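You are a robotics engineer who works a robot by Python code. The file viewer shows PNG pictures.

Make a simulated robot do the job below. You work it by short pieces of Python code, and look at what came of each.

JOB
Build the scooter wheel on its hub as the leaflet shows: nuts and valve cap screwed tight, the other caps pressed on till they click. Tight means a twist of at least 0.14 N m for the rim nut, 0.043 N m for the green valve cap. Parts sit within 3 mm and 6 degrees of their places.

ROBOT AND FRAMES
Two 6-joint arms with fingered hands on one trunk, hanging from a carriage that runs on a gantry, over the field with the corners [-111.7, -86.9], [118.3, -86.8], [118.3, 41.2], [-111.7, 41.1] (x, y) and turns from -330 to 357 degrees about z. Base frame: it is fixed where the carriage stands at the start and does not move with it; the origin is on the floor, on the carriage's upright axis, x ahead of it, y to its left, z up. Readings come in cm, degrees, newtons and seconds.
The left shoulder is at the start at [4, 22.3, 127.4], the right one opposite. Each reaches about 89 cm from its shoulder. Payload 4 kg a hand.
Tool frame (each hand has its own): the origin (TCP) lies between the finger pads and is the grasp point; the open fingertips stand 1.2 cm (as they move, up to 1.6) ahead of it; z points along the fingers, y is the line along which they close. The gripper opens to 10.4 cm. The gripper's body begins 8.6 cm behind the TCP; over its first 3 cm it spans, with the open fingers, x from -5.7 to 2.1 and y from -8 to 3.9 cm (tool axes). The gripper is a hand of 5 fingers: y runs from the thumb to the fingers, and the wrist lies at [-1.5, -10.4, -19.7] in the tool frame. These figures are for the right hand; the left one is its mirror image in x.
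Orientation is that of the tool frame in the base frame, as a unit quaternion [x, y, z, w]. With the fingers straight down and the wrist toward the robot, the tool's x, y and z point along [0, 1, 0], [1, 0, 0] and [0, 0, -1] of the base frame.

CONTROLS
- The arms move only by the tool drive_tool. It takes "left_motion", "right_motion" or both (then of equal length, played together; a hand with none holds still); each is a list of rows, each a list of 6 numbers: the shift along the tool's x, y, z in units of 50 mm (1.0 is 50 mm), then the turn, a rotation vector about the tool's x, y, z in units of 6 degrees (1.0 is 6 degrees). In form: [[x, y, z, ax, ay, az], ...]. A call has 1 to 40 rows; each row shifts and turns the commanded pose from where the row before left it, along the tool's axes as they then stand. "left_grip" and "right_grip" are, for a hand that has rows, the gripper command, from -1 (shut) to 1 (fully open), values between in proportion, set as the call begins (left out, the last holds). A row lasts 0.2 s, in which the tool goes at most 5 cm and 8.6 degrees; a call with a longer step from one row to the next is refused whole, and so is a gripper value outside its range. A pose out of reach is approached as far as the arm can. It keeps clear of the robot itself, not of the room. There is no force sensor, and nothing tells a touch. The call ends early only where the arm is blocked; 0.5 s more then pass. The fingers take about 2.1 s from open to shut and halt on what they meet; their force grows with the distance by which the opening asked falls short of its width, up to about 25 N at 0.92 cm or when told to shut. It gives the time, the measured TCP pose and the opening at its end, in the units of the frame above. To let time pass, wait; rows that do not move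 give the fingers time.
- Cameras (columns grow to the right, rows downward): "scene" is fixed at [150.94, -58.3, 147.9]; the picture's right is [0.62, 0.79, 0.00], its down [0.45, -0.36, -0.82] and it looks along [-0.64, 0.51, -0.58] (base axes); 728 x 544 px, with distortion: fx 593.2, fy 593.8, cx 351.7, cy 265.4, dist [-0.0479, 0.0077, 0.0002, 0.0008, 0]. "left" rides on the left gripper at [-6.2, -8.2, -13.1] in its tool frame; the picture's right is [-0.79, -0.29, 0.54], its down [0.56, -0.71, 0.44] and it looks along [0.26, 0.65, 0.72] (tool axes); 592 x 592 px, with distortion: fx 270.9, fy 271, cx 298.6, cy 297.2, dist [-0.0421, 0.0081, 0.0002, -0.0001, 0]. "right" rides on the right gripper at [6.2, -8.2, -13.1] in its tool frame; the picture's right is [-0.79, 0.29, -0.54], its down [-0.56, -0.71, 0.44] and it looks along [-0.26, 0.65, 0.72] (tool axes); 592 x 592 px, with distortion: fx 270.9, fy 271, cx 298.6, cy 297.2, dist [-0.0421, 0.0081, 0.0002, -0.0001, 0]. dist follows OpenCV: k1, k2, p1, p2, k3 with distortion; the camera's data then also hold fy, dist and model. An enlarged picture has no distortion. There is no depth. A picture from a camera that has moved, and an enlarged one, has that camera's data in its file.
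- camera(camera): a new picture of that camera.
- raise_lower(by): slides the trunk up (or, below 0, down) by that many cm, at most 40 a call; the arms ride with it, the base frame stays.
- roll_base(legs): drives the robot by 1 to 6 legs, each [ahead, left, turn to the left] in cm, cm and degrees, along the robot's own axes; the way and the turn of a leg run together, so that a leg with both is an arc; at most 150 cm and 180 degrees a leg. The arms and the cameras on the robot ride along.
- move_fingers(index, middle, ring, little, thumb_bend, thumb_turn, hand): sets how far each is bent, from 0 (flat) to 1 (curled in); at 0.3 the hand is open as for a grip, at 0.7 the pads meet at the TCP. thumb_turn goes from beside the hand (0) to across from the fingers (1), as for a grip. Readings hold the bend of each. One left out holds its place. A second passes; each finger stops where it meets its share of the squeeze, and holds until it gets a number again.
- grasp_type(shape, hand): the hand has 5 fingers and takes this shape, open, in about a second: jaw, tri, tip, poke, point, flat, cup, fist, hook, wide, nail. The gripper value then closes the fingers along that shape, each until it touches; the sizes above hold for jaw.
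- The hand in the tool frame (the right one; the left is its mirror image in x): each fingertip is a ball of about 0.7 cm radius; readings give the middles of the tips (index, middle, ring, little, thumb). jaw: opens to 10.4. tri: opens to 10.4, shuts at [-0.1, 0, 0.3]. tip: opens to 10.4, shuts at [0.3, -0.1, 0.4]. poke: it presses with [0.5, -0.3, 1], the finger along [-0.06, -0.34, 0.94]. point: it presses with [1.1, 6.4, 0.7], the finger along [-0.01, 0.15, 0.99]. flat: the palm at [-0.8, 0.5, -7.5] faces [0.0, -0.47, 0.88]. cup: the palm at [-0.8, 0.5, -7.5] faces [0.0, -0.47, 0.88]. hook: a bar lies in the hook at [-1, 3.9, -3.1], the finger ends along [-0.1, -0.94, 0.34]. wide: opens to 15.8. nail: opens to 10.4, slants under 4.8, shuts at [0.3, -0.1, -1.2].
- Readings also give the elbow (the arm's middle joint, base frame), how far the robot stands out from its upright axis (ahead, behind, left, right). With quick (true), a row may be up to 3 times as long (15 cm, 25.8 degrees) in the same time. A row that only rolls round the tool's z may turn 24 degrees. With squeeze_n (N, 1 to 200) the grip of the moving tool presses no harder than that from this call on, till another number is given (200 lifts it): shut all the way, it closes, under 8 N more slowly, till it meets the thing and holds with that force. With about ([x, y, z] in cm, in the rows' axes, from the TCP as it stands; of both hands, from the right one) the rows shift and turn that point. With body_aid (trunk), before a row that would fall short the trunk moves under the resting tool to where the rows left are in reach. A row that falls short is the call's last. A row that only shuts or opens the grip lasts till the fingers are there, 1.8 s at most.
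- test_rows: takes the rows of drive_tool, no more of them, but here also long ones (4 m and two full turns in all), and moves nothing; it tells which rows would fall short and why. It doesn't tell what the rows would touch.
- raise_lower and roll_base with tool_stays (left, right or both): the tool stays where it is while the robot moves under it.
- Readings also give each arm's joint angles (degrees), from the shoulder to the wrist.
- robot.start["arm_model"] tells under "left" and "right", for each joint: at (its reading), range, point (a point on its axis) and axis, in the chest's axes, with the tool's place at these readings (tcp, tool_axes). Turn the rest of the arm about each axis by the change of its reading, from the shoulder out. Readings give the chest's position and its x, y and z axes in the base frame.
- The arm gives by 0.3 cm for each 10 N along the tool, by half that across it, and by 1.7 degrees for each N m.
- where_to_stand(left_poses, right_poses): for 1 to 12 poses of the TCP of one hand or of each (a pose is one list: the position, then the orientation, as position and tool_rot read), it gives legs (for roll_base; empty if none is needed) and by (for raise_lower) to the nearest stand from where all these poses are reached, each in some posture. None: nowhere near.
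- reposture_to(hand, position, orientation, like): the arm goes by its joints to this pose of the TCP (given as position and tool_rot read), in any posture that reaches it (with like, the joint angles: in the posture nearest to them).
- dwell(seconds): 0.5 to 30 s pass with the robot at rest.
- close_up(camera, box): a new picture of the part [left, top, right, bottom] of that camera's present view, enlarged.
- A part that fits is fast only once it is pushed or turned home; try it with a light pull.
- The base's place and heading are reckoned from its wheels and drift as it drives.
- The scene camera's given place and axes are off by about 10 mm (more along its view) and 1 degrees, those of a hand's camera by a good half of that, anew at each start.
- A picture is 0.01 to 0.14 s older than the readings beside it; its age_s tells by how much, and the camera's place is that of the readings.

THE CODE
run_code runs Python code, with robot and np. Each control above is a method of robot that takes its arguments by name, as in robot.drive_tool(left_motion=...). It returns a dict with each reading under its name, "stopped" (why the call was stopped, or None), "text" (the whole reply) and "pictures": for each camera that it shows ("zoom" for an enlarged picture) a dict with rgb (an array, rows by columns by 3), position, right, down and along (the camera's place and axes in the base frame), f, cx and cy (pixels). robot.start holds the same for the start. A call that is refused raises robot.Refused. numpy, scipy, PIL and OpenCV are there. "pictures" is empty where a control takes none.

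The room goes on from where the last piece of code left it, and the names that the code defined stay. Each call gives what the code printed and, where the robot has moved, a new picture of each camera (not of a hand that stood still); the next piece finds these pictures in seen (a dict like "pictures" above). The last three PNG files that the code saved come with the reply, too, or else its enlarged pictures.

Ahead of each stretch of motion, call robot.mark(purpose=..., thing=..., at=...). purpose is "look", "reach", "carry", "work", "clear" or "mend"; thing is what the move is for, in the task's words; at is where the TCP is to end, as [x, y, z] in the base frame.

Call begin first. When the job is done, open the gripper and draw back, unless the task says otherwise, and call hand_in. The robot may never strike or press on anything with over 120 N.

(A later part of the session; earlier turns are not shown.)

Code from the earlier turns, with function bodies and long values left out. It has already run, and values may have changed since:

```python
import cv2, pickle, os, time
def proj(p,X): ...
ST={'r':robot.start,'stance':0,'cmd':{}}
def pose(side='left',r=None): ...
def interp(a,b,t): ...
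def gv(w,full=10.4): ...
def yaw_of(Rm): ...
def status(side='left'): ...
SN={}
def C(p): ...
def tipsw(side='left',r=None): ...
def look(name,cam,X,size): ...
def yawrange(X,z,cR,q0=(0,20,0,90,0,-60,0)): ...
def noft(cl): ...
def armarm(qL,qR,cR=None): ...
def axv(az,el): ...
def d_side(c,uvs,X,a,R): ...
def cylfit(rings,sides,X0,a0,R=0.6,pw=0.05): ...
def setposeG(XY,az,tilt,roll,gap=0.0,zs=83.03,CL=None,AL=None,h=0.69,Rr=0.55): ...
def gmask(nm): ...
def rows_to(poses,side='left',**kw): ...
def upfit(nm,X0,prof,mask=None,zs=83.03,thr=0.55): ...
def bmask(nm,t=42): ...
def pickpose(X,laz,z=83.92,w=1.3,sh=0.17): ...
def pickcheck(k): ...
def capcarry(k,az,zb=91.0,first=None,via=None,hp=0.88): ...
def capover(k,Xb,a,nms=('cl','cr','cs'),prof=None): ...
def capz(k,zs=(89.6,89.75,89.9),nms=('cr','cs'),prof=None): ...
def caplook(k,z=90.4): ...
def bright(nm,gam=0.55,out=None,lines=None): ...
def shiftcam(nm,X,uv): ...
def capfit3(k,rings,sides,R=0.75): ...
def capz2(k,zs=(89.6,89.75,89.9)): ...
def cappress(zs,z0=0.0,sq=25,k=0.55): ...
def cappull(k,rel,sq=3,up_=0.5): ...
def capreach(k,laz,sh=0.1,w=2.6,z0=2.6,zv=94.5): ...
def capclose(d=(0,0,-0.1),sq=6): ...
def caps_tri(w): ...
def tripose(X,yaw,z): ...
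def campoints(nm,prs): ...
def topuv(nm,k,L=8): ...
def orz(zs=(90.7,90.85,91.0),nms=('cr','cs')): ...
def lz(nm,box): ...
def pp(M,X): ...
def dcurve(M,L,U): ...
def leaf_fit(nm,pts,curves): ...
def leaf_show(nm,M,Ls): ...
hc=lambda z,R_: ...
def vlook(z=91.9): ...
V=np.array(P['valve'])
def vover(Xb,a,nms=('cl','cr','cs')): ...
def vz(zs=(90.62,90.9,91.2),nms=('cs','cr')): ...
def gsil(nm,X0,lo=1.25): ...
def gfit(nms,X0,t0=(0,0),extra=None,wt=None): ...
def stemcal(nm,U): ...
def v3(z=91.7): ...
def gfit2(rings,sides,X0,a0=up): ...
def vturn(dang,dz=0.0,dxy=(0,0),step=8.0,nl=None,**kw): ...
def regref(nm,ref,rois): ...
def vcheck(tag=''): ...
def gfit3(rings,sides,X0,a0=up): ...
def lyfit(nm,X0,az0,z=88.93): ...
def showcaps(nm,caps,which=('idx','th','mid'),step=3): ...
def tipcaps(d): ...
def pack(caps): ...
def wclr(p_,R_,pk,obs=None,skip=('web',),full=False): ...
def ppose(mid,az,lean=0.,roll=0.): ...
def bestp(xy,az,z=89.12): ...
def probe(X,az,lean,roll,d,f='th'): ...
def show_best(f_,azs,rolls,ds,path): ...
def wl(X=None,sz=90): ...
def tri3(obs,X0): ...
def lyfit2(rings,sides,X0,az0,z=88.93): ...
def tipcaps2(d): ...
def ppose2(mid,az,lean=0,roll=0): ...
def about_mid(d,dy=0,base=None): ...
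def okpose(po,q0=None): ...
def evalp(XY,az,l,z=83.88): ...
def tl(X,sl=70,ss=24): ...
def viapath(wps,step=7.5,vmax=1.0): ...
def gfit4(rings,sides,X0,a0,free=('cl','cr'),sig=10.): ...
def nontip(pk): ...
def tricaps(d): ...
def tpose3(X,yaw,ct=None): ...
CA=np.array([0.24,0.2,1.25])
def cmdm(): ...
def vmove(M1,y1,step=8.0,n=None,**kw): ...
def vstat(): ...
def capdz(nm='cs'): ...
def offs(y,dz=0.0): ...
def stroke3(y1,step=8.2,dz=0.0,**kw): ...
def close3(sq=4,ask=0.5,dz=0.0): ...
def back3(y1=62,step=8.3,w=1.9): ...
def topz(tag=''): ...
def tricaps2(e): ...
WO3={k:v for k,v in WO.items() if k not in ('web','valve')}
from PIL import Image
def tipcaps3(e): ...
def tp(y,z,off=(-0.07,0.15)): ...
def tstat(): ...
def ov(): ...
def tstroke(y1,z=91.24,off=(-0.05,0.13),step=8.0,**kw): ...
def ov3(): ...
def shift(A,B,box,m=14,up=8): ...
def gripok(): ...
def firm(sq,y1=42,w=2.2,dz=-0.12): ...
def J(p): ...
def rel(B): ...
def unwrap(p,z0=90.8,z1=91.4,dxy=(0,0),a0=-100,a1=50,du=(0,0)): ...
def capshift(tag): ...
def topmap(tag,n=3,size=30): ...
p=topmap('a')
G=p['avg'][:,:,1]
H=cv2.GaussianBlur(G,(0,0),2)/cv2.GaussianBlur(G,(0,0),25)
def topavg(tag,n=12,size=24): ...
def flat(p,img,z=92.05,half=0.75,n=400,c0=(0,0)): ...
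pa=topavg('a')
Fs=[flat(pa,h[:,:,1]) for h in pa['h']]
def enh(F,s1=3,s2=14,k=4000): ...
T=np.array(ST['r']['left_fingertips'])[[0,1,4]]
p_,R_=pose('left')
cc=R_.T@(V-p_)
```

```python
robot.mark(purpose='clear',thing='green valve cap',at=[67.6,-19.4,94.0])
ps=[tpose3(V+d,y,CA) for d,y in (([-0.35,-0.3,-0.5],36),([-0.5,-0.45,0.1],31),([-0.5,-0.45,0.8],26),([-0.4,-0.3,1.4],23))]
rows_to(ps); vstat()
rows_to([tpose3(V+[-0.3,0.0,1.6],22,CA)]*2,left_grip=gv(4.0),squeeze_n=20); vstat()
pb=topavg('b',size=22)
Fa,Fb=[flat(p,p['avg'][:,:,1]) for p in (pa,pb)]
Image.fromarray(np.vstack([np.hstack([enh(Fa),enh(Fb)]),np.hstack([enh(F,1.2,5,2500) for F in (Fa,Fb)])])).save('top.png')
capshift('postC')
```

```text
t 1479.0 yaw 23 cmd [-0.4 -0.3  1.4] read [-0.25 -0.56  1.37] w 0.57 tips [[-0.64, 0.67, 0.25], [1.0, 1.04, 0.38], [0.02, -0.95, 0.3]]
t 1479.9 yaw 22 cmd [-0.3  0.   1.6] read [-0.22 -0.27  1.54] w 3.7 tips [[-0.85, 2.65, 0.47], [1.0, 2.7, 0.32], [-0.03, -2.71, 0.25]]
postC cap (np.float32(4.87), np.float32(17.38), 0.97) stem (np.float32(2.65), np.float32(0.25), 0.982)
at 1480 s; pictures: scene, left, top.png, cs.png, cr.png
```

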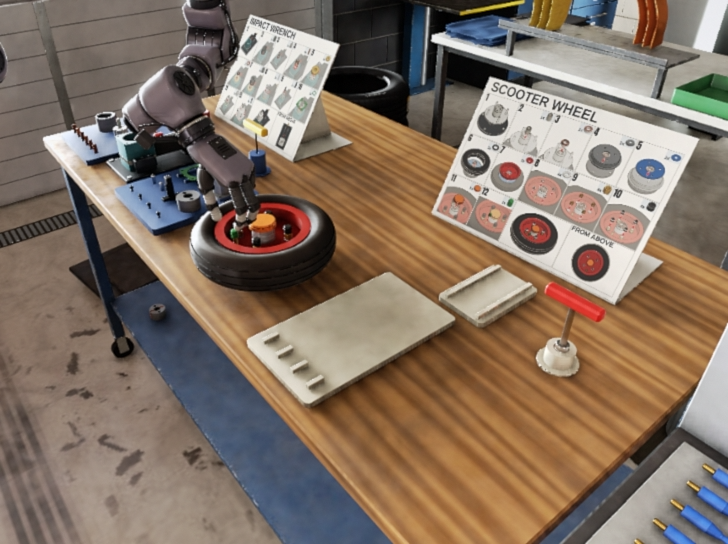

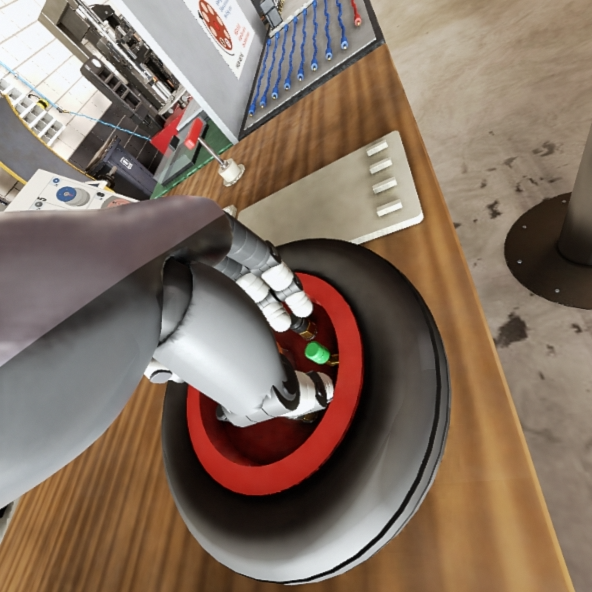

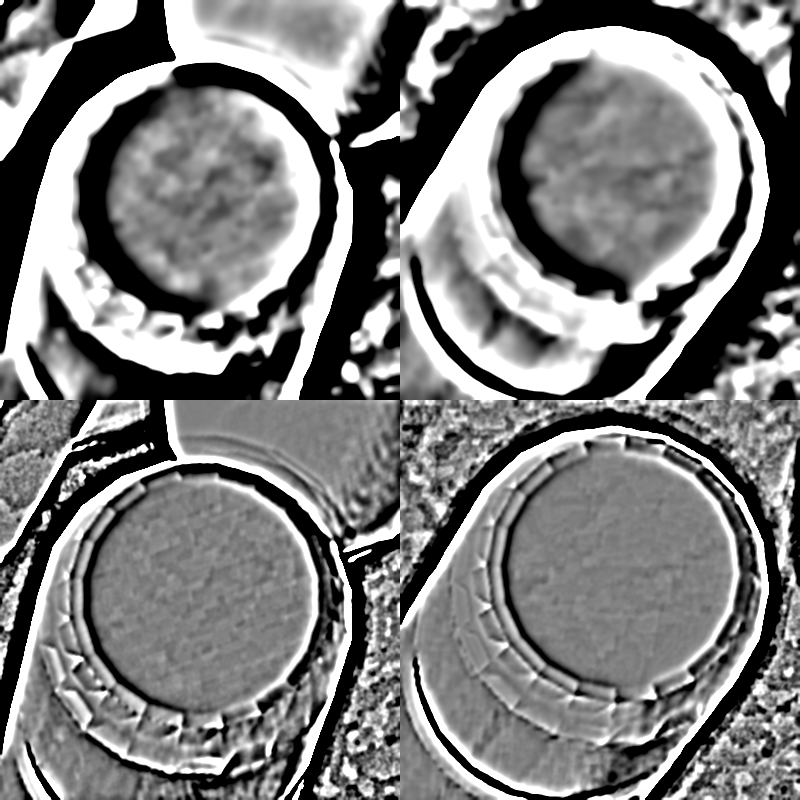

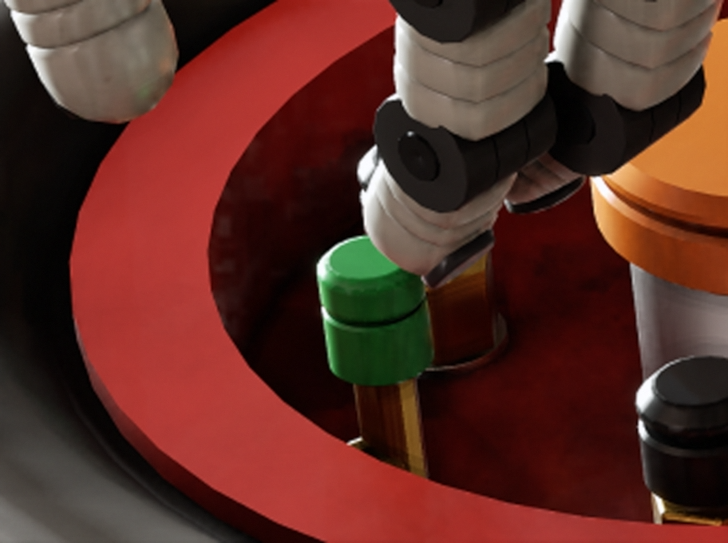

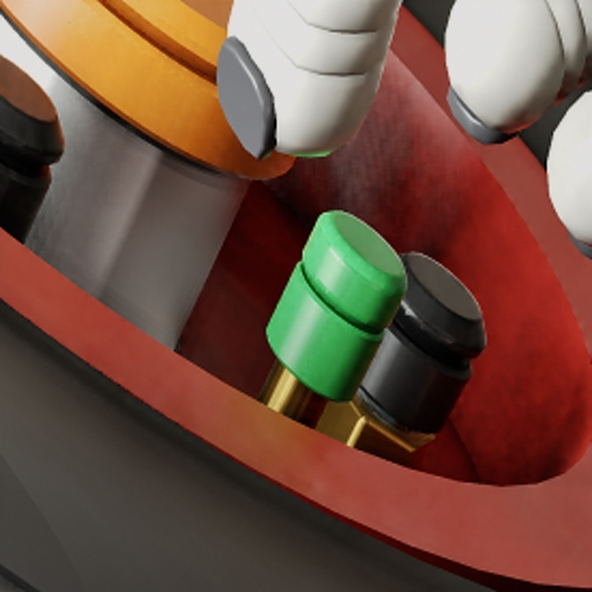

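```python
def disc(F,c0):
    gx,gy=[cv2.Sobel(cv2.GaussianBlur(np.log(F+5),(0,0),1.5),cv2.CV_32F,*d) for d in ((1,0),(0,1))]; Gm=np.hypot(gx,gy); A=np.linspace(0,2*np.pi,120,endpoint=False); best=(0,)
    for r in np.arange(110,122,1.0):
        for dx in np.arange(-8,8.1,1):
            for dy in np.arange(-8,8.1,1):
                x=(c0[0]+dx+r*np.cos(A)).round().astype(int); y=(c0[1]+dy-r*np.sin(A)).round().astype(int); s=np.minimum(Gm[y,x],0.08).sum()
                if s>best[0]: best=(s,c0[0]+dx,c0[1]+dy,r)
    return best[1:]
def polar(F,c,r0,r1,n=40):
    A=np.radians(np.arange(0,360,0.5)); Rr=np.linspace(r0,r1,n)[:,None]*c[2]
    return cv2.remap(F,(c[0]+Rr*np.cos(A)).astype(np.float32),(c[1]-Rr*np.sin(A)).astype(np.float32),cv2.INTER_LINEAR)
def mott(F,c,s1=2.5,s2=18):
    yy,xx=np.mgrid[:400,:400]; M=(np.hypot(xx-c[0],yy-c[1])<0.93*c[2]).astype(np.float32); b=lambda s:cv2.GaussianBlur(F*M,(0,0),s)/(cv2.GaussianBlur(M,(0,0),s)+1e-6)
    return (b(s1)/(b(s2)+1e-6)-1)*M
def turn(Fa,ca,Fb,cb):
    Pa,Pb=polar(mott(Fa,ca),ca,0.15,0.85),polar(mott(Fb,cb),cb,0.15,0.85); w=np.linspace(0.15,0.85,40)[:,None]
    cc=np.array([(w*Pa*np.roll(Pb,-k,1)).sum() for k in range(720)])/np.sqrt((w*Pa**2).sum()*(w*Pb**2).sum()); k=cc.argmax(); o=np.argsort(-cc)
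    print('mottle: ccw turn',(k*0.5+180)%360-180,'corr',cc[k].round(2),'next',[( (i*0.5+180)%360-180,cc[i].round(2)) for i in o if min(abs(i-k),720-abs(i-k))>30][:1])
    ph=[]
    for F,c in ((Fa,ca),(Fb,cb)):
        P=np.log(polar(F,c,1.03,1.12,10)+5).mean(0); P=P-np.convolve(np.r_[P[-18:],P,P[:18]],np.ones(37)/37,'valid'); P=np.clip(P,-0.03,0.03); f=np.fft.rfft(P); ph.append(f)
        print('facet spectrum',[(n,abs(f[n]).round(1)) for n in (16,18,20,22,24)])
    for n in (20,40): print(n,'ccw turn',np.degrees(-np.angle(ph[1][n]/ph[0][n]))/n)
ca,cb=disc(Fa,(201,197)),disc(Fb,(220,172)); print(ca,cb); turn(Fa,ca,Fb,cb)
Image.fromarray(np.vstack([np.hstack([np.clip(mott(F,c)*7000+128,0,255).astype(np.uint8) for F,c in ((Fa,ca),(Fb,cb))]),np.pad(np.vstack([enh(polar(F,c,0.9,1.45,110),1.2,6,2000) for F,c in ((Fa,ca),(Fb,cb))]),((0,0),(0,80)))])).save('top.png')
```

```text
(np.float64(204.0), np.float64(195.0), np.float64(119.0)) (np.float64(222.0), np.float64(168.0), np.float64(119.0))
mottle: ccw turn -81.5 corr 0.18 next [(np.float64(27.5), np.float64(0.14))]
facet spectrum [(16, np.float64(0.7)), (18, np.float64(0.8)), (20, np.float64(5.2)), (22, np.float64(2.5)), (24, np.float64(0.6))]
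facet spectrum [(16, np.float64(1.3)), (18, np.float64(1.1)), (20, np.float64(3.6)), (22, np.float64(1.3)), (24, np.float64(0.4))]
20 ccw turn 7.746462496522369
40 ccw turn -2.084548170292261
at 1480 s; pictures: top.png
```

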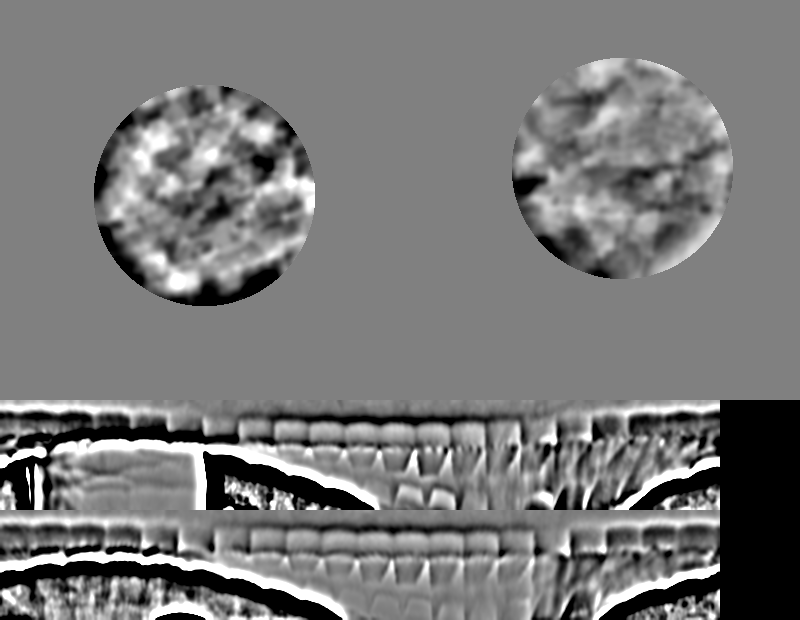

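```python
Fs=[flat(SN[k],SN[k]['rgb'][:,:,1].astype(np.float32)) for k in ('g0','g1')]
Image.fromarray(np.vstack([np.hstack([np.clip(F*1.8,0,255).astype(np.uint8) for F in Fs+[Fa*0.7]]),np.hstack([enh(F,1.5,6,2000) for F in Fs+[Fa]])])).save('top.png')
print(SN['g0']['r']['clock'],SN['g1']['r']['clock'])
```

```text
1468.7 1475.6
at 1480 s; pictures: top.png
```

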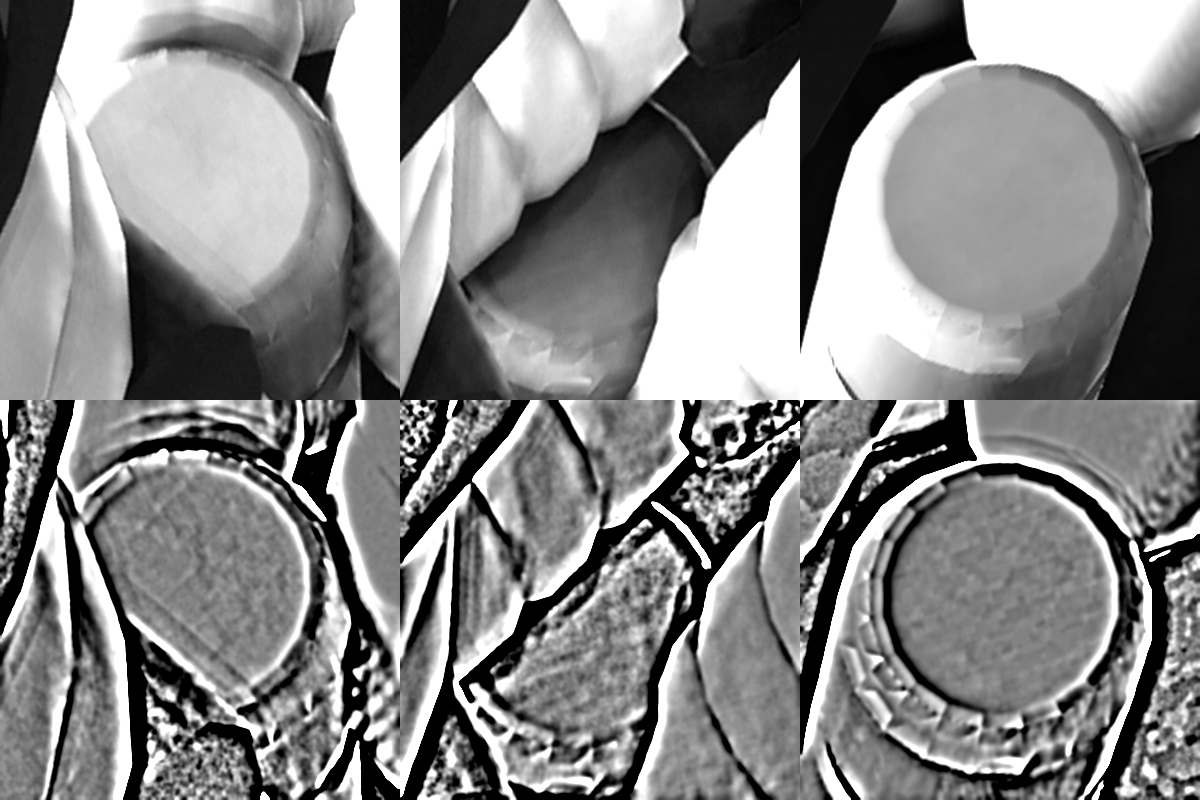

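```python
import linecache,re
ks=[k for k in linecache.cache if str(k).startswith('code')]; print(len(ks),ks[:3],ks[-3:])
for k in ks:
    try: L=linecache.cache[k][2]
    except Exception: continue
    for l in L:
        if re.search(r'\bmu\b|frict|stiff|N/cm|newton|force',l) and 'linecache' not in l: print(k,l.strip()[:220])
print(robot.start['text'][:3000])
```

```text
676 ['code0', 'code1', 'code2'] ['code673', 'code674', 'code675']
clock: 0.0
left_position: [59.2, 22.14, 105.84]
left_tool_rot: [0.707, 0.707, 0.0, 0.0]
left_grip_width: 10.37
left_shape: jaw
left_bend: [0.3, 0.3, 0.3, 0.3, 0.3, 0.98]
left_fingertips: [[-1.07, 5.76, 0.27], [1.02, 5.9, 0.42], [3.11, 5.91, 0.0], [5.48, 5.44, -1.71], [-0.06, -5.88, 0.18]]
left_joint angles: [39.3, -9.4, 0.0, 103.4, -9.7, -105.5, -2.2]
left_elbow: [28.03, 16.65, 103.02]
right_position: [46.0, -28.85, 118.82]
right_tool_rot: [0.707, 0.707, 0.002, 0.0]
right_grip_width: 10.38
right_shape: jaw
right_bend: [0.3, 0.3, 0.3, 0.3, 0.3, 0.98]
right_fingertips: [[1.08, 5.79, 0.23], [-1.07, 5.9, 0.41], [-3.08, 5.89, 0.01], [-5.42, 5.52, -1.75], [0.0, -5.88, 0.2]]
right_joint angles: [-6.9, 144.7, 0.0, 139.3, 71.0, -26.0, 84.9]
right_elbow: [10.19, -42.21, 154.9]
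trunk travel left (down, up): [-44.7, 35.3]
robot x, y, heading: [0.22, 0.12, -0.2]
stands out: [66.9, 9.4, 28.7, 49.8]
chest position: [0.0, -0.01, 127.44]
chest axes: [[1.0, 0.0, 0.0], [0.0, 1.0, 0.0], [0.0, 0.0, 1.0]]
at 1480 s; pictures: none, as the robot has not moved
```

```python
def disc2(F):
    Lg=cv2.GaussianBlur(np.log(F+5),(0,0),1.5); Gm=np.hypot(cv2.Sobel(Lg,cv2.CV_32F,1,0),cv2.Sobel(Lg,cv2.CV_32F,0,1)); A=np.linspace(0,2*np.pi,120,endpoint=False); Gm=np.minimum(Gm,0.08); best=(-1e9,)
    for cx in range(150,251,2):
        for cy in range(150,251,2):
            f=lambda r:Gm[(cy-r*np.sin(A)).round().astype(int),(cx+r*np.cos(A)).round().astype(int)].sum()
            s=f(119)-f(108)-0.5*f(95)
            if s>best[0]: best=(s,cx,cy)
    return disc(F,best[1:])
def phase(tag,n=2):
    p=topavg(tag,n=n,size=24); F=flat(p,p['avg'][:,:,1]); c=disc2(F)
    P=np.log(polar(F,c,1.03,1.12,10)+5).mean(0); P=P-np.convolve(np.r_[P[-18:],P,P[:18]],np.ones(37)/37,'valid'); f=np.fft.rfft(np.clip(P,-0.03,0.03))
    PH[tag]=(F,c,f); print(tag,c,'phase %.1f'%((np.degrees(-np.angle(f[20]))/20)%18),'amp %.1f'%abs(f[20])); return F,c
def strips(tags):
    Image.fromarray(np.vstack([enh(polar(PH[t][0],PH[t][1],0.9,1.4,70),1.2,6,2000) for t in tags])).resize((1440,140*len(tags)),Image.BICUBIC).save('strips.png')
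PH={}
for t,F,c in (('a',Fa,ca),('b',Fb,cb)):
    P=np.log(polar(F,c,1.03,1.12,10)+5).mean(0); P=P-np.convolve(np.r_[P[-18:],P,P[:18]],np.ones(37)/37,'valid'); f=np.fft.rfft(np.clip(P,-0.03,0.03)); PH[t]=(F,c,f); print(t,(np.degrees(-np.angle(f[20]))/20)%18)
robot.mark(purpose='reach',thing='green valve cap',at=[67.9,-19.2,92.0])
c0=ST['cmd']['left']; g=tpose3(V+[-0.1,0.32,1.1],62,CA)
ps=[interp(c0,g,t) for t in (0.1,0.3,0.5,0.7,0.88,1.0)]+[tpose3(V+[-0.1,0.32,0.5],62,CA)]
rows_to(ps,left_grip=gv(2.3),squeeze_n=20); vstat()
T=np.array(tipsw('left'))[[0,1,4]]; dd=np.linalg.norm(T[:,:2]-V[:2],axis=1); print(dd)
assert dd.min()>1.45
rows_to([tpose3(V+[-0.1,0.3,z],62,CA) for z in (0.1,-0.35)]+[tpose3(offs(62,-0.05)+[0,0.1,0],62,CA)]); vstat()
phase('c'); capshift('preT'); strips(['a','b','c'])
```

```text
a 1.709997338170823
b 9.456459834693192
t 1481.7 yaw 62 cmd [-0.1   0.32  0.5 ] read [0.01 0.05 0.49] w 2.22 tips [[-0.66, 1.75, 0.35], [0.99, 1.75, 0.37], [-0.05, -1.91, 0.31]]
[1.83 1.77 2.08]
t 1483.3 yaw 62 cmd [-0.1   0.27 -0.7 ] read [ 0.06 -0.05 -0.71] w 2.31 tips [[-0.66, 1.75, 0.35], [0.99, 1.75, 0.37], [-0.05, -1.91, 0.31]]
code676:2: RuntimeWarning: invalid value encountered in log
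  Lg=cv2.GaussianBlur(np.log(F+5),(0,0),1.5); Gm=np.hypot(cv2.Sobel(Lg,cv2.CV_32F,1,0),cv2.Sobel(Lg,cv2.CV_32F,0,1)); A=np.linspace(0,2*np.pi,120,endpoint=False); Gm=np.minimum(Gm,0.08); best=(-1e9,)
c (np.float64(210.0), np.float64(181.0), np.float64(121.0)) phase 9.4 amp 4.9
preT cap (np.float32(4.71), np.float32(17.44), 0.993) stem (np.float32(2.61), np.float32(0.34), 0.991)
at 1483 s; pictures: scene, left, cs.png, cr.png, strips.png
```

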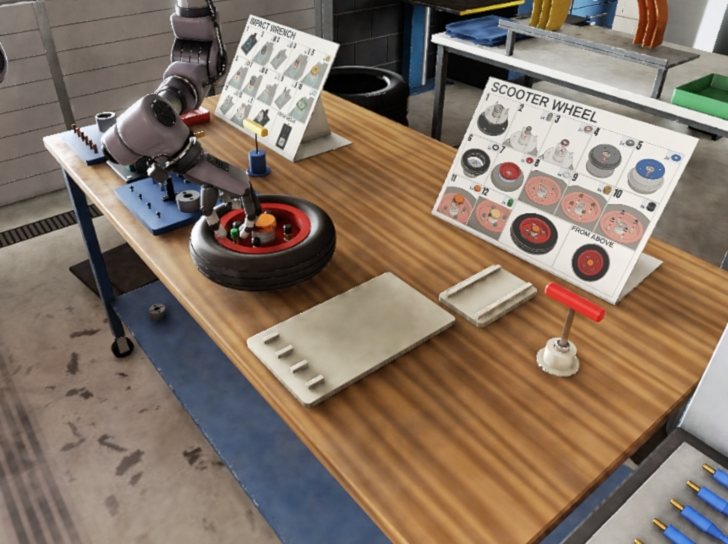

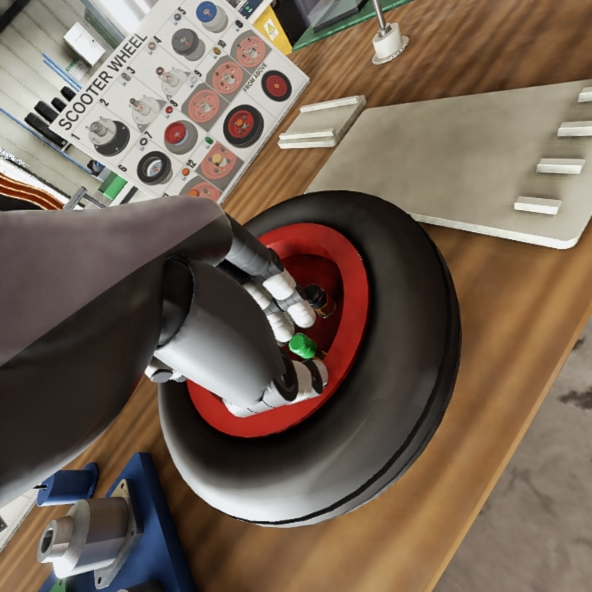

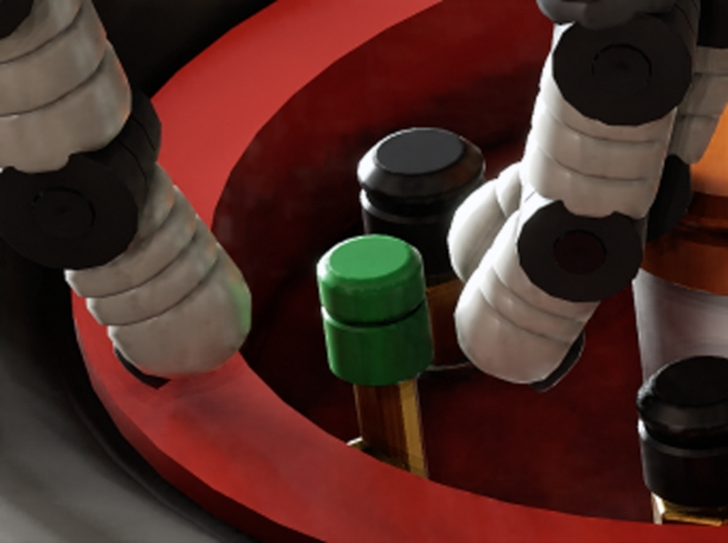

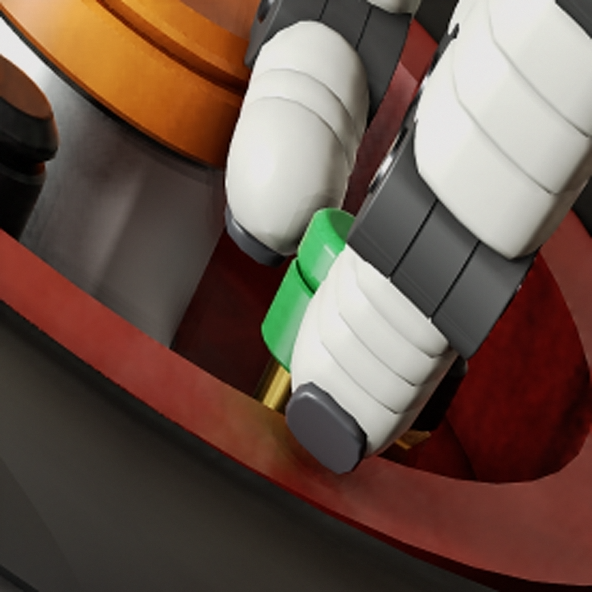

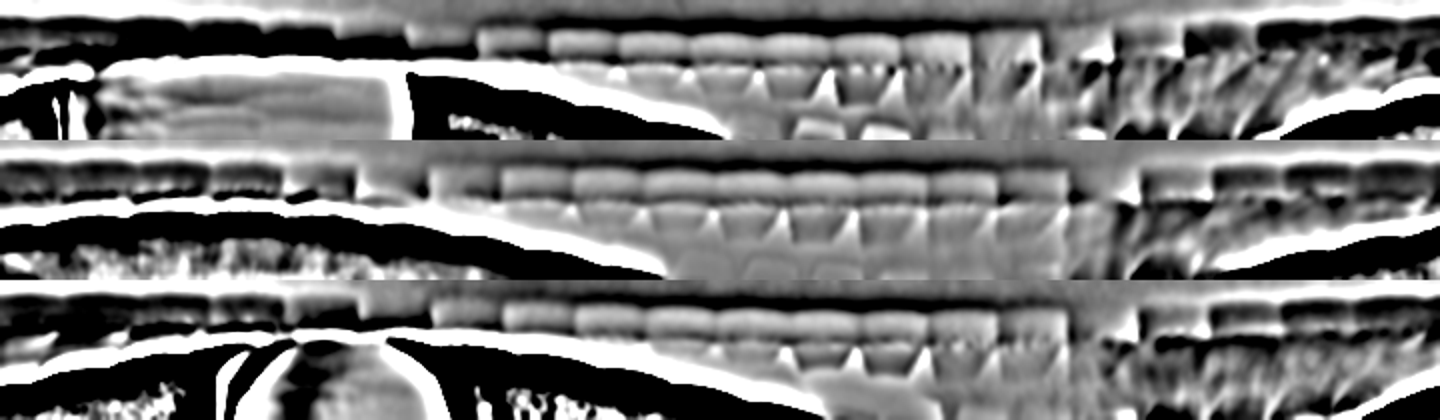

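```python
import warnings; warnings.filterwarnings('ignore')
def twist(sq,y1,tag,dz=-0.12,step=6.7):
    close3(sq=sq,ask=0.4,dz=dz); assert gripok()
    stroke3(y1,step=step,dz=dz)
    T=np.array(ST['r']['left_fingertips'])[[0,1,4]]; p_,R_=pose('left'); cc=R_.T@(V-p_); print('cap centre in tool',cc)
    if min(T[0,1],T[1,1])>cc[1]+0.2:
        rows_to([ST['cmd']['left']],left_grip=gv(2.1),squeeze_n=20); vstat(); phase(tag); return True
    print('collapsed'); return False
robot.mark(purpose='work',thing='screw the green valve cap tight',at=[67.8,-19.2,92.0])
if twist(6.2,42,'d'): strips(['b','c','d'])
```

```text
t 1485.2 yaw 62 cmd [-0.1   0.17 -0.77] read [-0.32 -0.72 -0.55] w 0.51 tips [[-0.58, 0.61, 0.3], [0.99, 0.72, 0.29], [-0.03, -0.58, 0.15]]
Traceback (most recent call last):
  File "code677", line 10, in <module>
    if twist(6.2,42,'d'): strips(['b','c','d'])
       ~~~~~^^^^^^^^^^^^
  File "code677", line 3, in twist
    close3(sq=sq,ask=0.4,dz=dz); assert gripok()
                                        ~~~~~~^^
AssertionError
at 1486 s; pictures: scene, left
```

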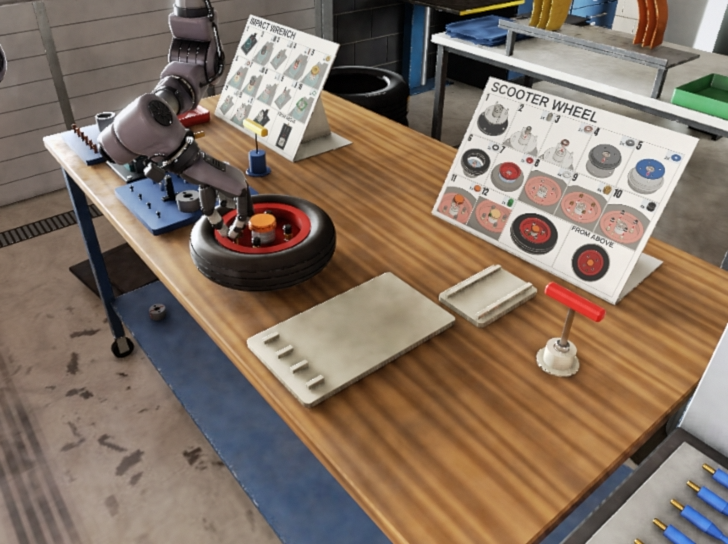

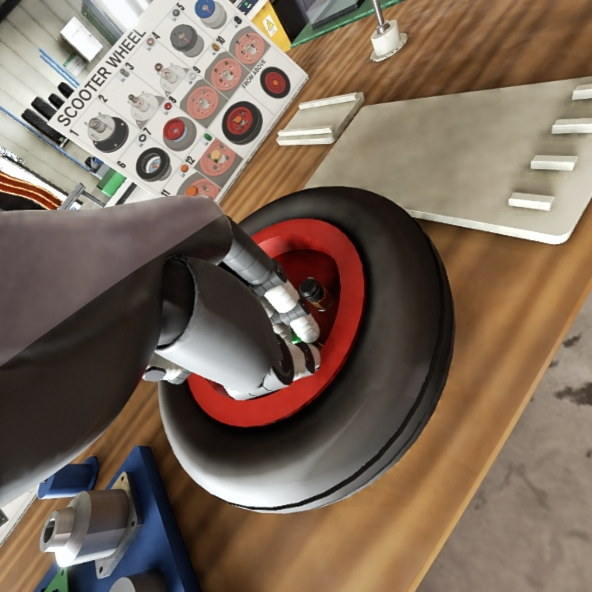

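```python
print(ST['r']['left_bend']); status()
look('cl','left',V+[0,-0.5,0],70); look('cr','right',V+[0,-0.7,-0.2],24); look('cs','scene',V+[0,-0.7,0],22)
p_,R_=pose('left'); print('cap centre in tool',R_.T@(V-p_)); print((np.array(tipsw('left'))[[0,1,4]]-[V[0],V[1],0]).round(2))
```

```text
[0.71, 0.7, 0.99, 1.0, 0.68, 1.0]
left t 1485.2 pos [ 67.59 -19.9   92.16] yaw 61.5 dev [-0.22 -0.89  0.22] rot dev [-0.22  0.06 -0.49] w 0.51 q [  -9.   -4.    0.   97.  -39. -100.  108.] chest z 147.06
cap centre in tool [0.31 0.99 0.7 ]
[[ 0.6  -0.75 91.86]
 [-0.73  0.09 91.87]
 [-0.45 -1.53 92.01]]
at 1486 s; pictures: cl.png, cr.png, cs.png
```

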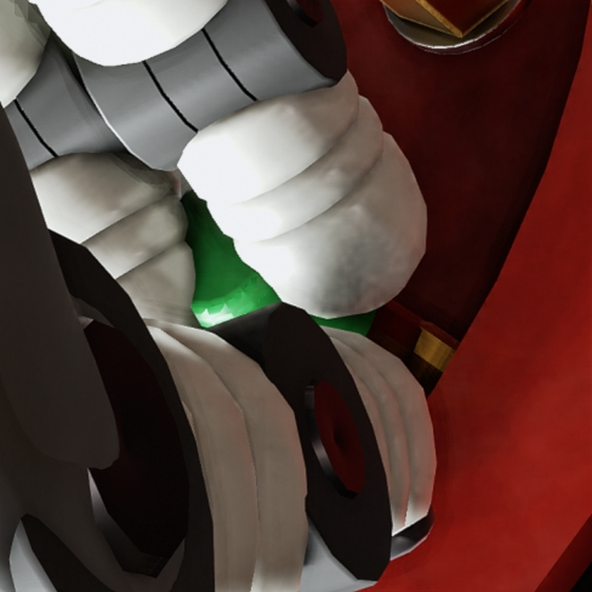

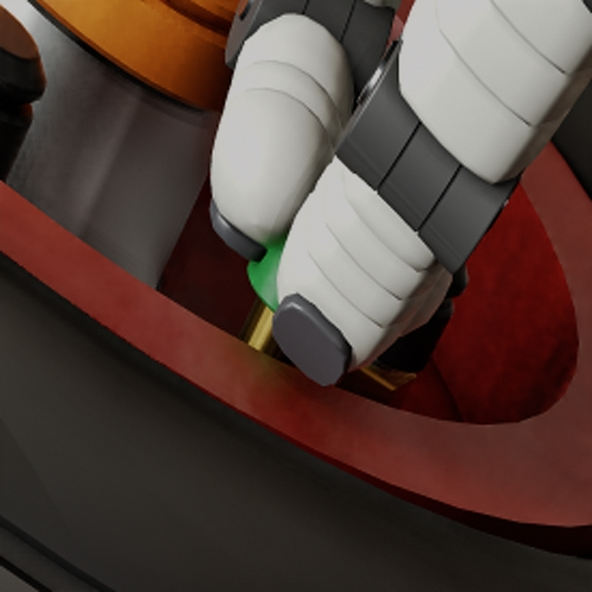

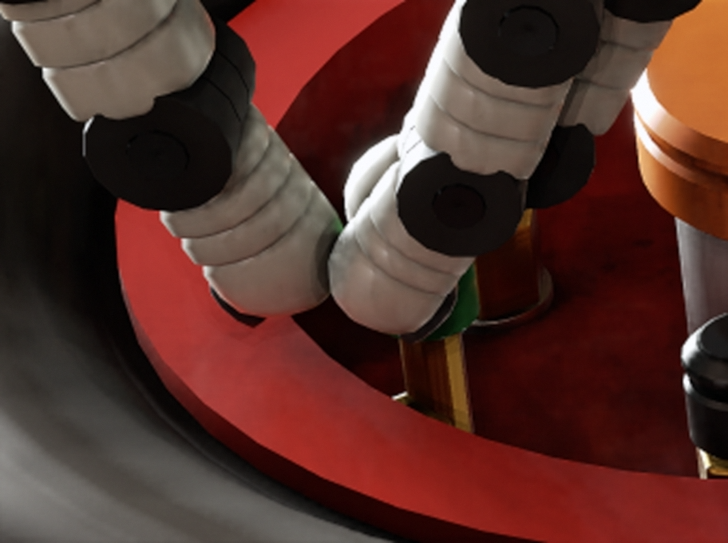

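```python
robot.mark(purpose='mend',thing='fingers slid past the green valve cap',at=[67.7,-19.3,94.0])
ps=[tpose3(V+d,y,CA) for d,y in (([-0.3,-0.45,-0.5],59),([-0.4,-0.65,0.1],54),([-0.4,-0.6,0.8],47),([-0.3,-0.35,1.4],40))]
rows_to(ps); vstat()
robot.mark(purpose='reach',thing='green valve cap',at=[67.7,-18.9,92.9])
CB=np.array([0.05,0.12,1.25])
def bp(y,mz,off=(-0.07,0.15)): return tpose3(V+[off[0],off[1],mz],y,CB)
def bstat():
    p_,R_=pose('left'); c_=ST['cmd']['left']; T=np.array(ST['r']['left_fingertips'])[[0,1,4]]; W_=np.array(tipsw('left'))[[0,1,4]]
    print('t',ST['r']['clock'],'yaw %.1f'%yaw_of(R_),'cmd',(c_[0]+c_[1]@CB-V).round(2),'read',(p_+R_@CB-V).round(2),'w',ST['r']['left_grip_width'],'tips',T.tolist(),'world',(W_-[V[0],V[1],0]).round(2).tolist())
rows_to([bp(33,1.4,(-0.2,0.0)),bp(26,1.2,(-0.1,0.3)),bp(20,0.9,(-0.1,0.45)),bp(17,0.5,(-0.1,0.45))],left_grip=gv(1.8),squeeze_n=20); bstat()
for mz in (-0.95,-1.05):
    for e in (0.05,0.35,0.65):
        pk=pack(tricaps2(e)); print(mz,e,[(y,)+wclr(*tpose3(V+[0,0,mz],y,CB),pk,WO3,full=True)[0][::2] for y in (26,20,17,14,8,2,-4,-10)])
phase('d'); strips(['b','c','d']); v3(92)
```

```text
t 1486.8 yaw 40 cmd [-0.3  -0.35  1.4 ] read [-0.91 -0.77  0.25] w 0.34 tips [[-0.73, 1.28, 0.51], [0.89, 0.98, 0.48], [0.1, -1.03, 0.28]]
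t 1488.6 yaw 17.1 cmd [-0.1   0.45  0.5 ] read [0.02 0.09 0.6 ] w 1.77 tips [[-0.69, 1.6, 0.41], [1.0, 1.58, 0.42], [0.03, -1.69, 0.28]] world [[1.65, -0.18, 92.9], [1.14, 1.43, 92.89], [-1.7, -0.46, 93.03]]
-0.95 0.05 [(26, 0.09, 'thnail'), (20, 0.19, 'thnail'), (17, 0.26, 'thnail'), (14, 0.29, 'idx'), (8, 0.21, 'idx'), (2, 0.14, 'idx'), (-4, 0.08, 'idx'), (-10, -0.01, 'idxnail')]
-0.95 0.35 [(26, -0.04, 'thnail'), (20, 0.06, 'thnail'), (17, 0.12, 'thnail'), (14, 0.19, 'thnail'), (8, 0.2, 'idx'), (2, 0.11, 'idx'), (-4, 0.01, 'idxnail'), (-10, -0.11, 'idxnail')]
-0.95 0.65 [(26, -0.23, 'thnail'), (20, -0.08, 'thnail'), (17, 0.0, 'thnail'), (14, 0.07, 'thnail'), (8, 0.18, 'idx'), (2, 0.07, 'idx'), (-4, -0.08, 'idxnail'), (-10, -0.18, 'idxnail')]
-1.05 0.05 [(26, 0.04, 'thnail'), (20, 0.16, 'thnail'), (17, 0.23, 'thnail'), (14, 0.25, 'idx'), (8, 0.16, 'idx'), (2, 0.09, 'idx'), (-4, 0.02, 'idx'), (-10, -0.05, 'idxnail')]
-1.05 0.35 [(26, -0.08, 'thnail'), (20, 0.0, 'thnail'), (17, 0.07, 'thnail'), (14, 0.15, 'thnail'), (8, 0.15, 'idx'), (2, 0.05, 'idx'), (-4, -0.04, 'idx'), (-10, -0.11, 'idx')]
-1.05 0.65 [(26, -0.23, 'thnail'), (20, -0.08, 'thnail'), (17, -0.07, 'thnail'), (14, 0.0, 'thnail'), (8, 0.13, 'idx'), (2, 0.01, 'idx'), (-4, -0.1, 'idx'), (-10, -0.22, 'idxnail')]
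d (np.float64(227.0), np.float64(195.0), np.float64(121.0)) phase 4.6 amp 4.2
at 1489 s; pictures: scene, left, cl.png, cr.png, cs.png
```

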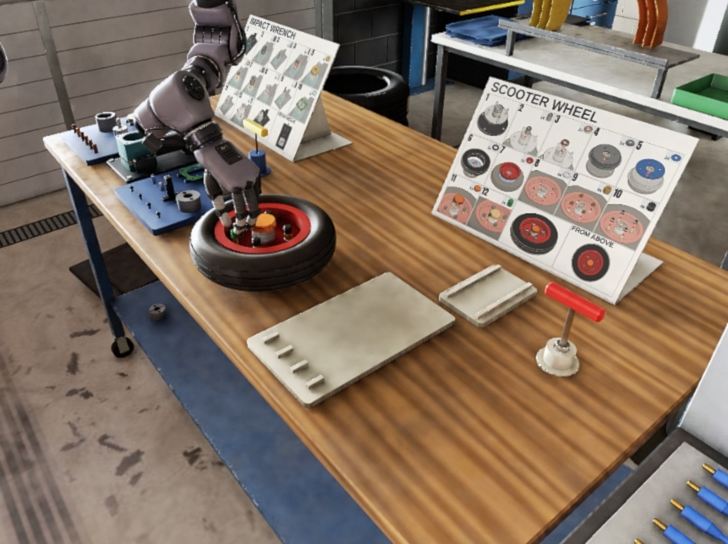

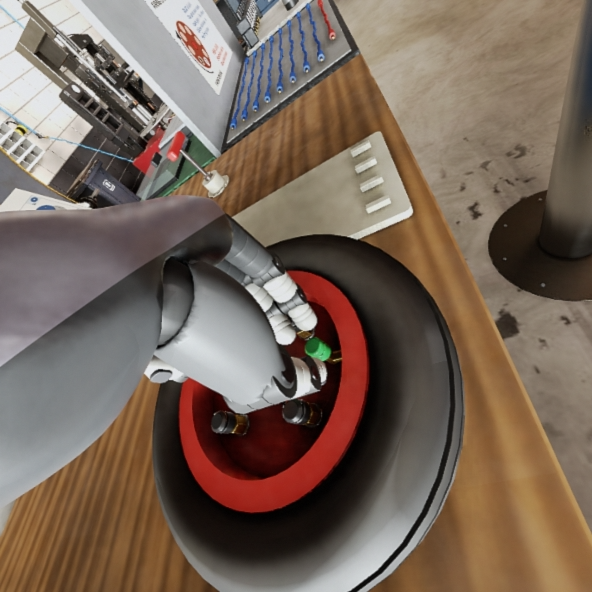

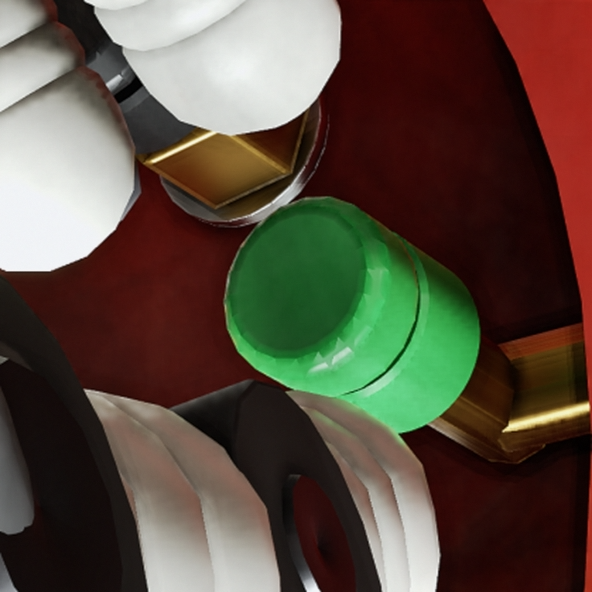

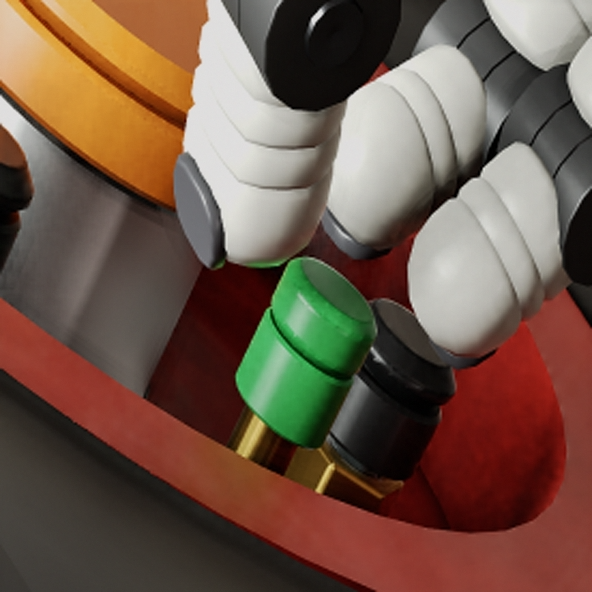

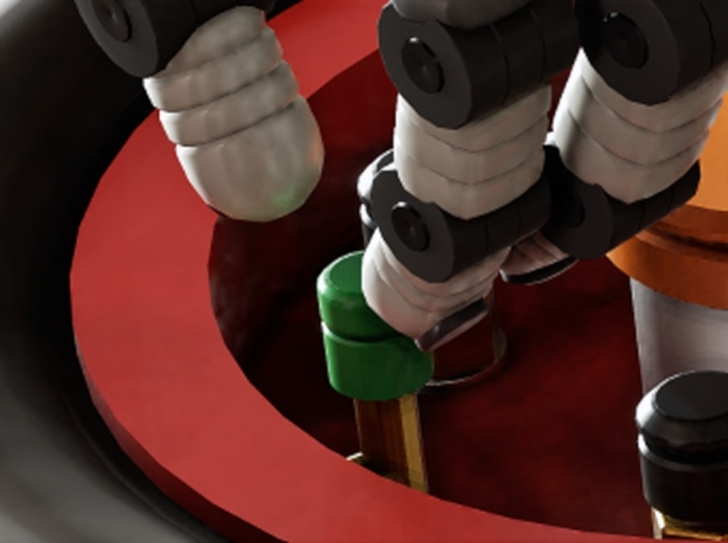

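```python
rows_to([bp(17,z,(-0.15,0.43)) for z in (0.1,-0.4,-0.85,-1.2)]); bstat(); status()
ov3()
```

```text
t 1489.8 yaw 17.1 cmd [-0.15  0.43 -1.2 ] read [-0.04  0.19 -1.19] w 1.77 tips [[-0.69, 1.6, 0.41], [1.0, 1.58, 0.42], [0.03, -1.69, 0.28]] world [[1.59, -0.08, 91.11], [1.08, 1.53, 91.1], [-1.76, -0.36, 91.24]]
left t 1489.8 pos [ 67.65 -18.78  91.52] yaw 17.1 dev [ 0.11 -0.24  0.01] rot dev [0.07 0.09 0.09] w 1.77 q [-23.  -2.   0. 107. -37. -71.  75.] chest z 147.07
[[1.59, -0.08, 91.11], [1.08, 1.53, 91.1], [-1.76, -0.36, 91.24]] [0.63, 0.63, 0.95, 0.96, 0.63, 1.0]
at 1490 s; pictures: scene, left, o_cr.png, o_cs.png, o_cl.png
```

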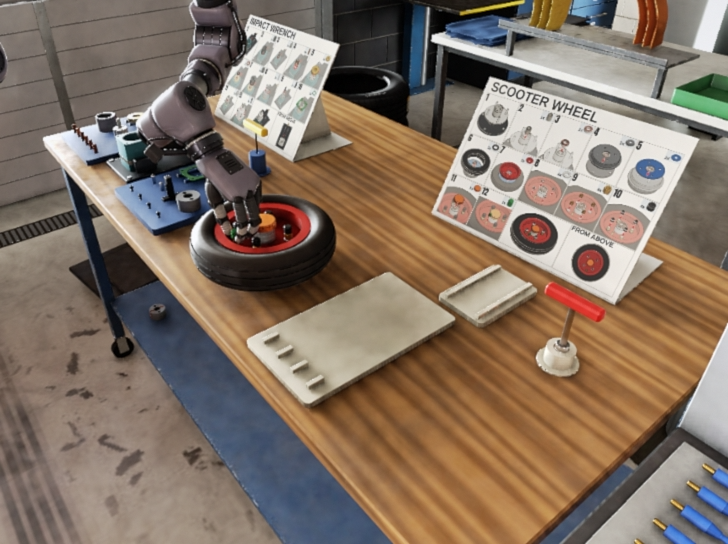

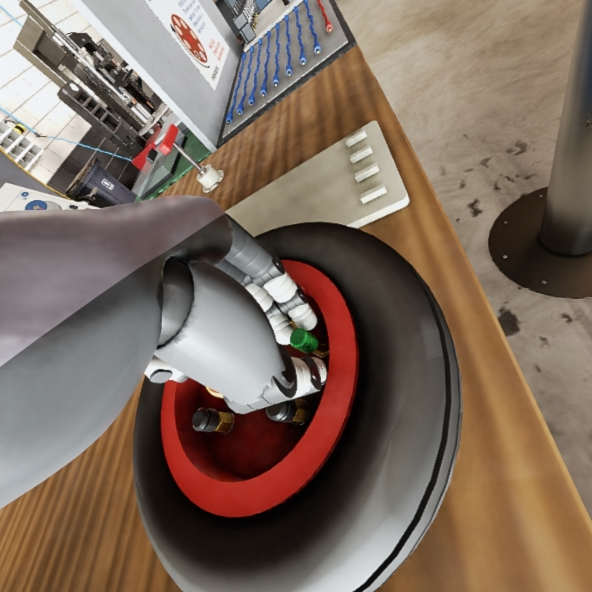

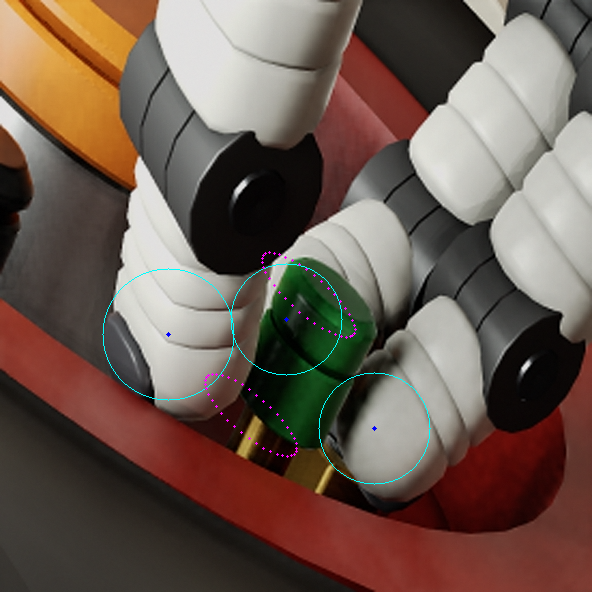

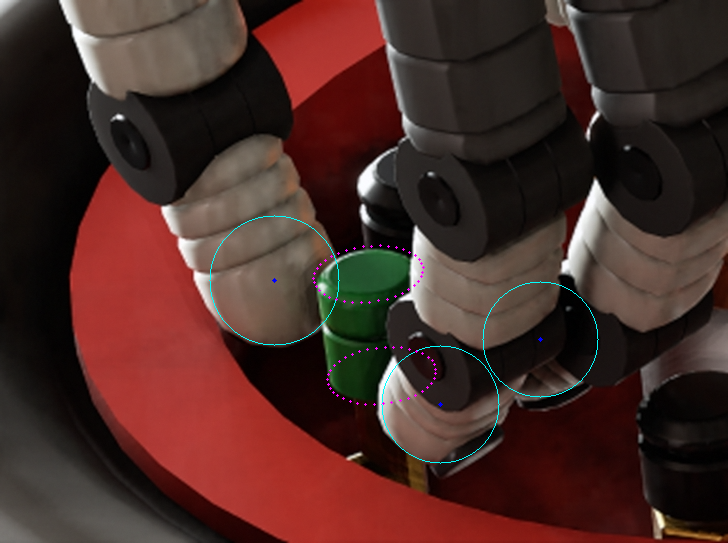

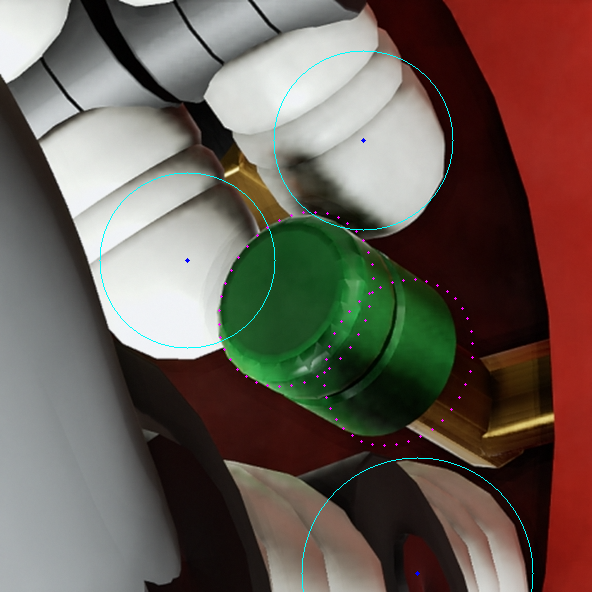

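```python
robot.mark(purpose='work',thing='screw the green valve cap tight',at=[67.6,-19.1,91.5])
def ap(y,mz=-1.18,off=(-0.06,0.2)): return tpose3(V+[off[0],off[1],mz],y,CA)
def cst():
    vstat(); p_,R_=pose('left'); cc=R_.T@(V-p_); T=np.array(ST['r']['left_fingertips'])[[0,1,4]]
    print('  cap centre in tool',cc[:2],'dist',np.linalg.norm(T[:,:2]-cc[:2],axis=1),'z',np.array(tipsw('left'))[[0,1,4],2],'bend',ST['r']['left_bend']); return cc,T
rows_to([ap(17,off=(-0.08,0.35)),ap(17)]); cc,T=cst()
if 0.0<cc[0]<0.4:
    rows_to([ap(17)]*3,left_grip=gv(0.5),squeeze_n=4.5); cst()
ov3()
```

```text
t 1490.6 yaw 17 cmd [-0.06  0.2  -1.18] read [ 0.1   0.01 -1.16] w 1.77 tips [[-0.69, 1.6, 0.41], [1.0, 1.58, 0.42], [0.13, -1.64, 0.17]]
  cap centre in tool [0.26 0.1 ] dist [1.78 1.65 1.75] z [91.14 91.13 91.38] bend [0.63, 0.63, 0.95, 0.96, 0.63, 1.0]
t 1492.1 yaw 17 cmd [-0.06  0.2  -1.18] read [ 0.13 -0.03 -1.21] w 0.43 tips [[-0.64, 1.04, 0.39], [1.0, 0.99, 0.51], [0.0, -0.96, 0.33]]
  cap centre in tool [0.31 0.08] dist [1.35 1.14 1.09] z [91.11 90.99 91.17] bend [0.68, 0.68, 0.97, 0.98, 0.68, 1.0]
[[1.19, -0.63, 91.11], [0.66, 0.93, 90.99], [-0.91, -0.6, 91.17]] [0.68, 0.68, 0.97, 0.98, 0.68, 1.0]
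at 1492 s; pictures: scene, left, o_cr.png, o_cs.png, o_cl.png
```

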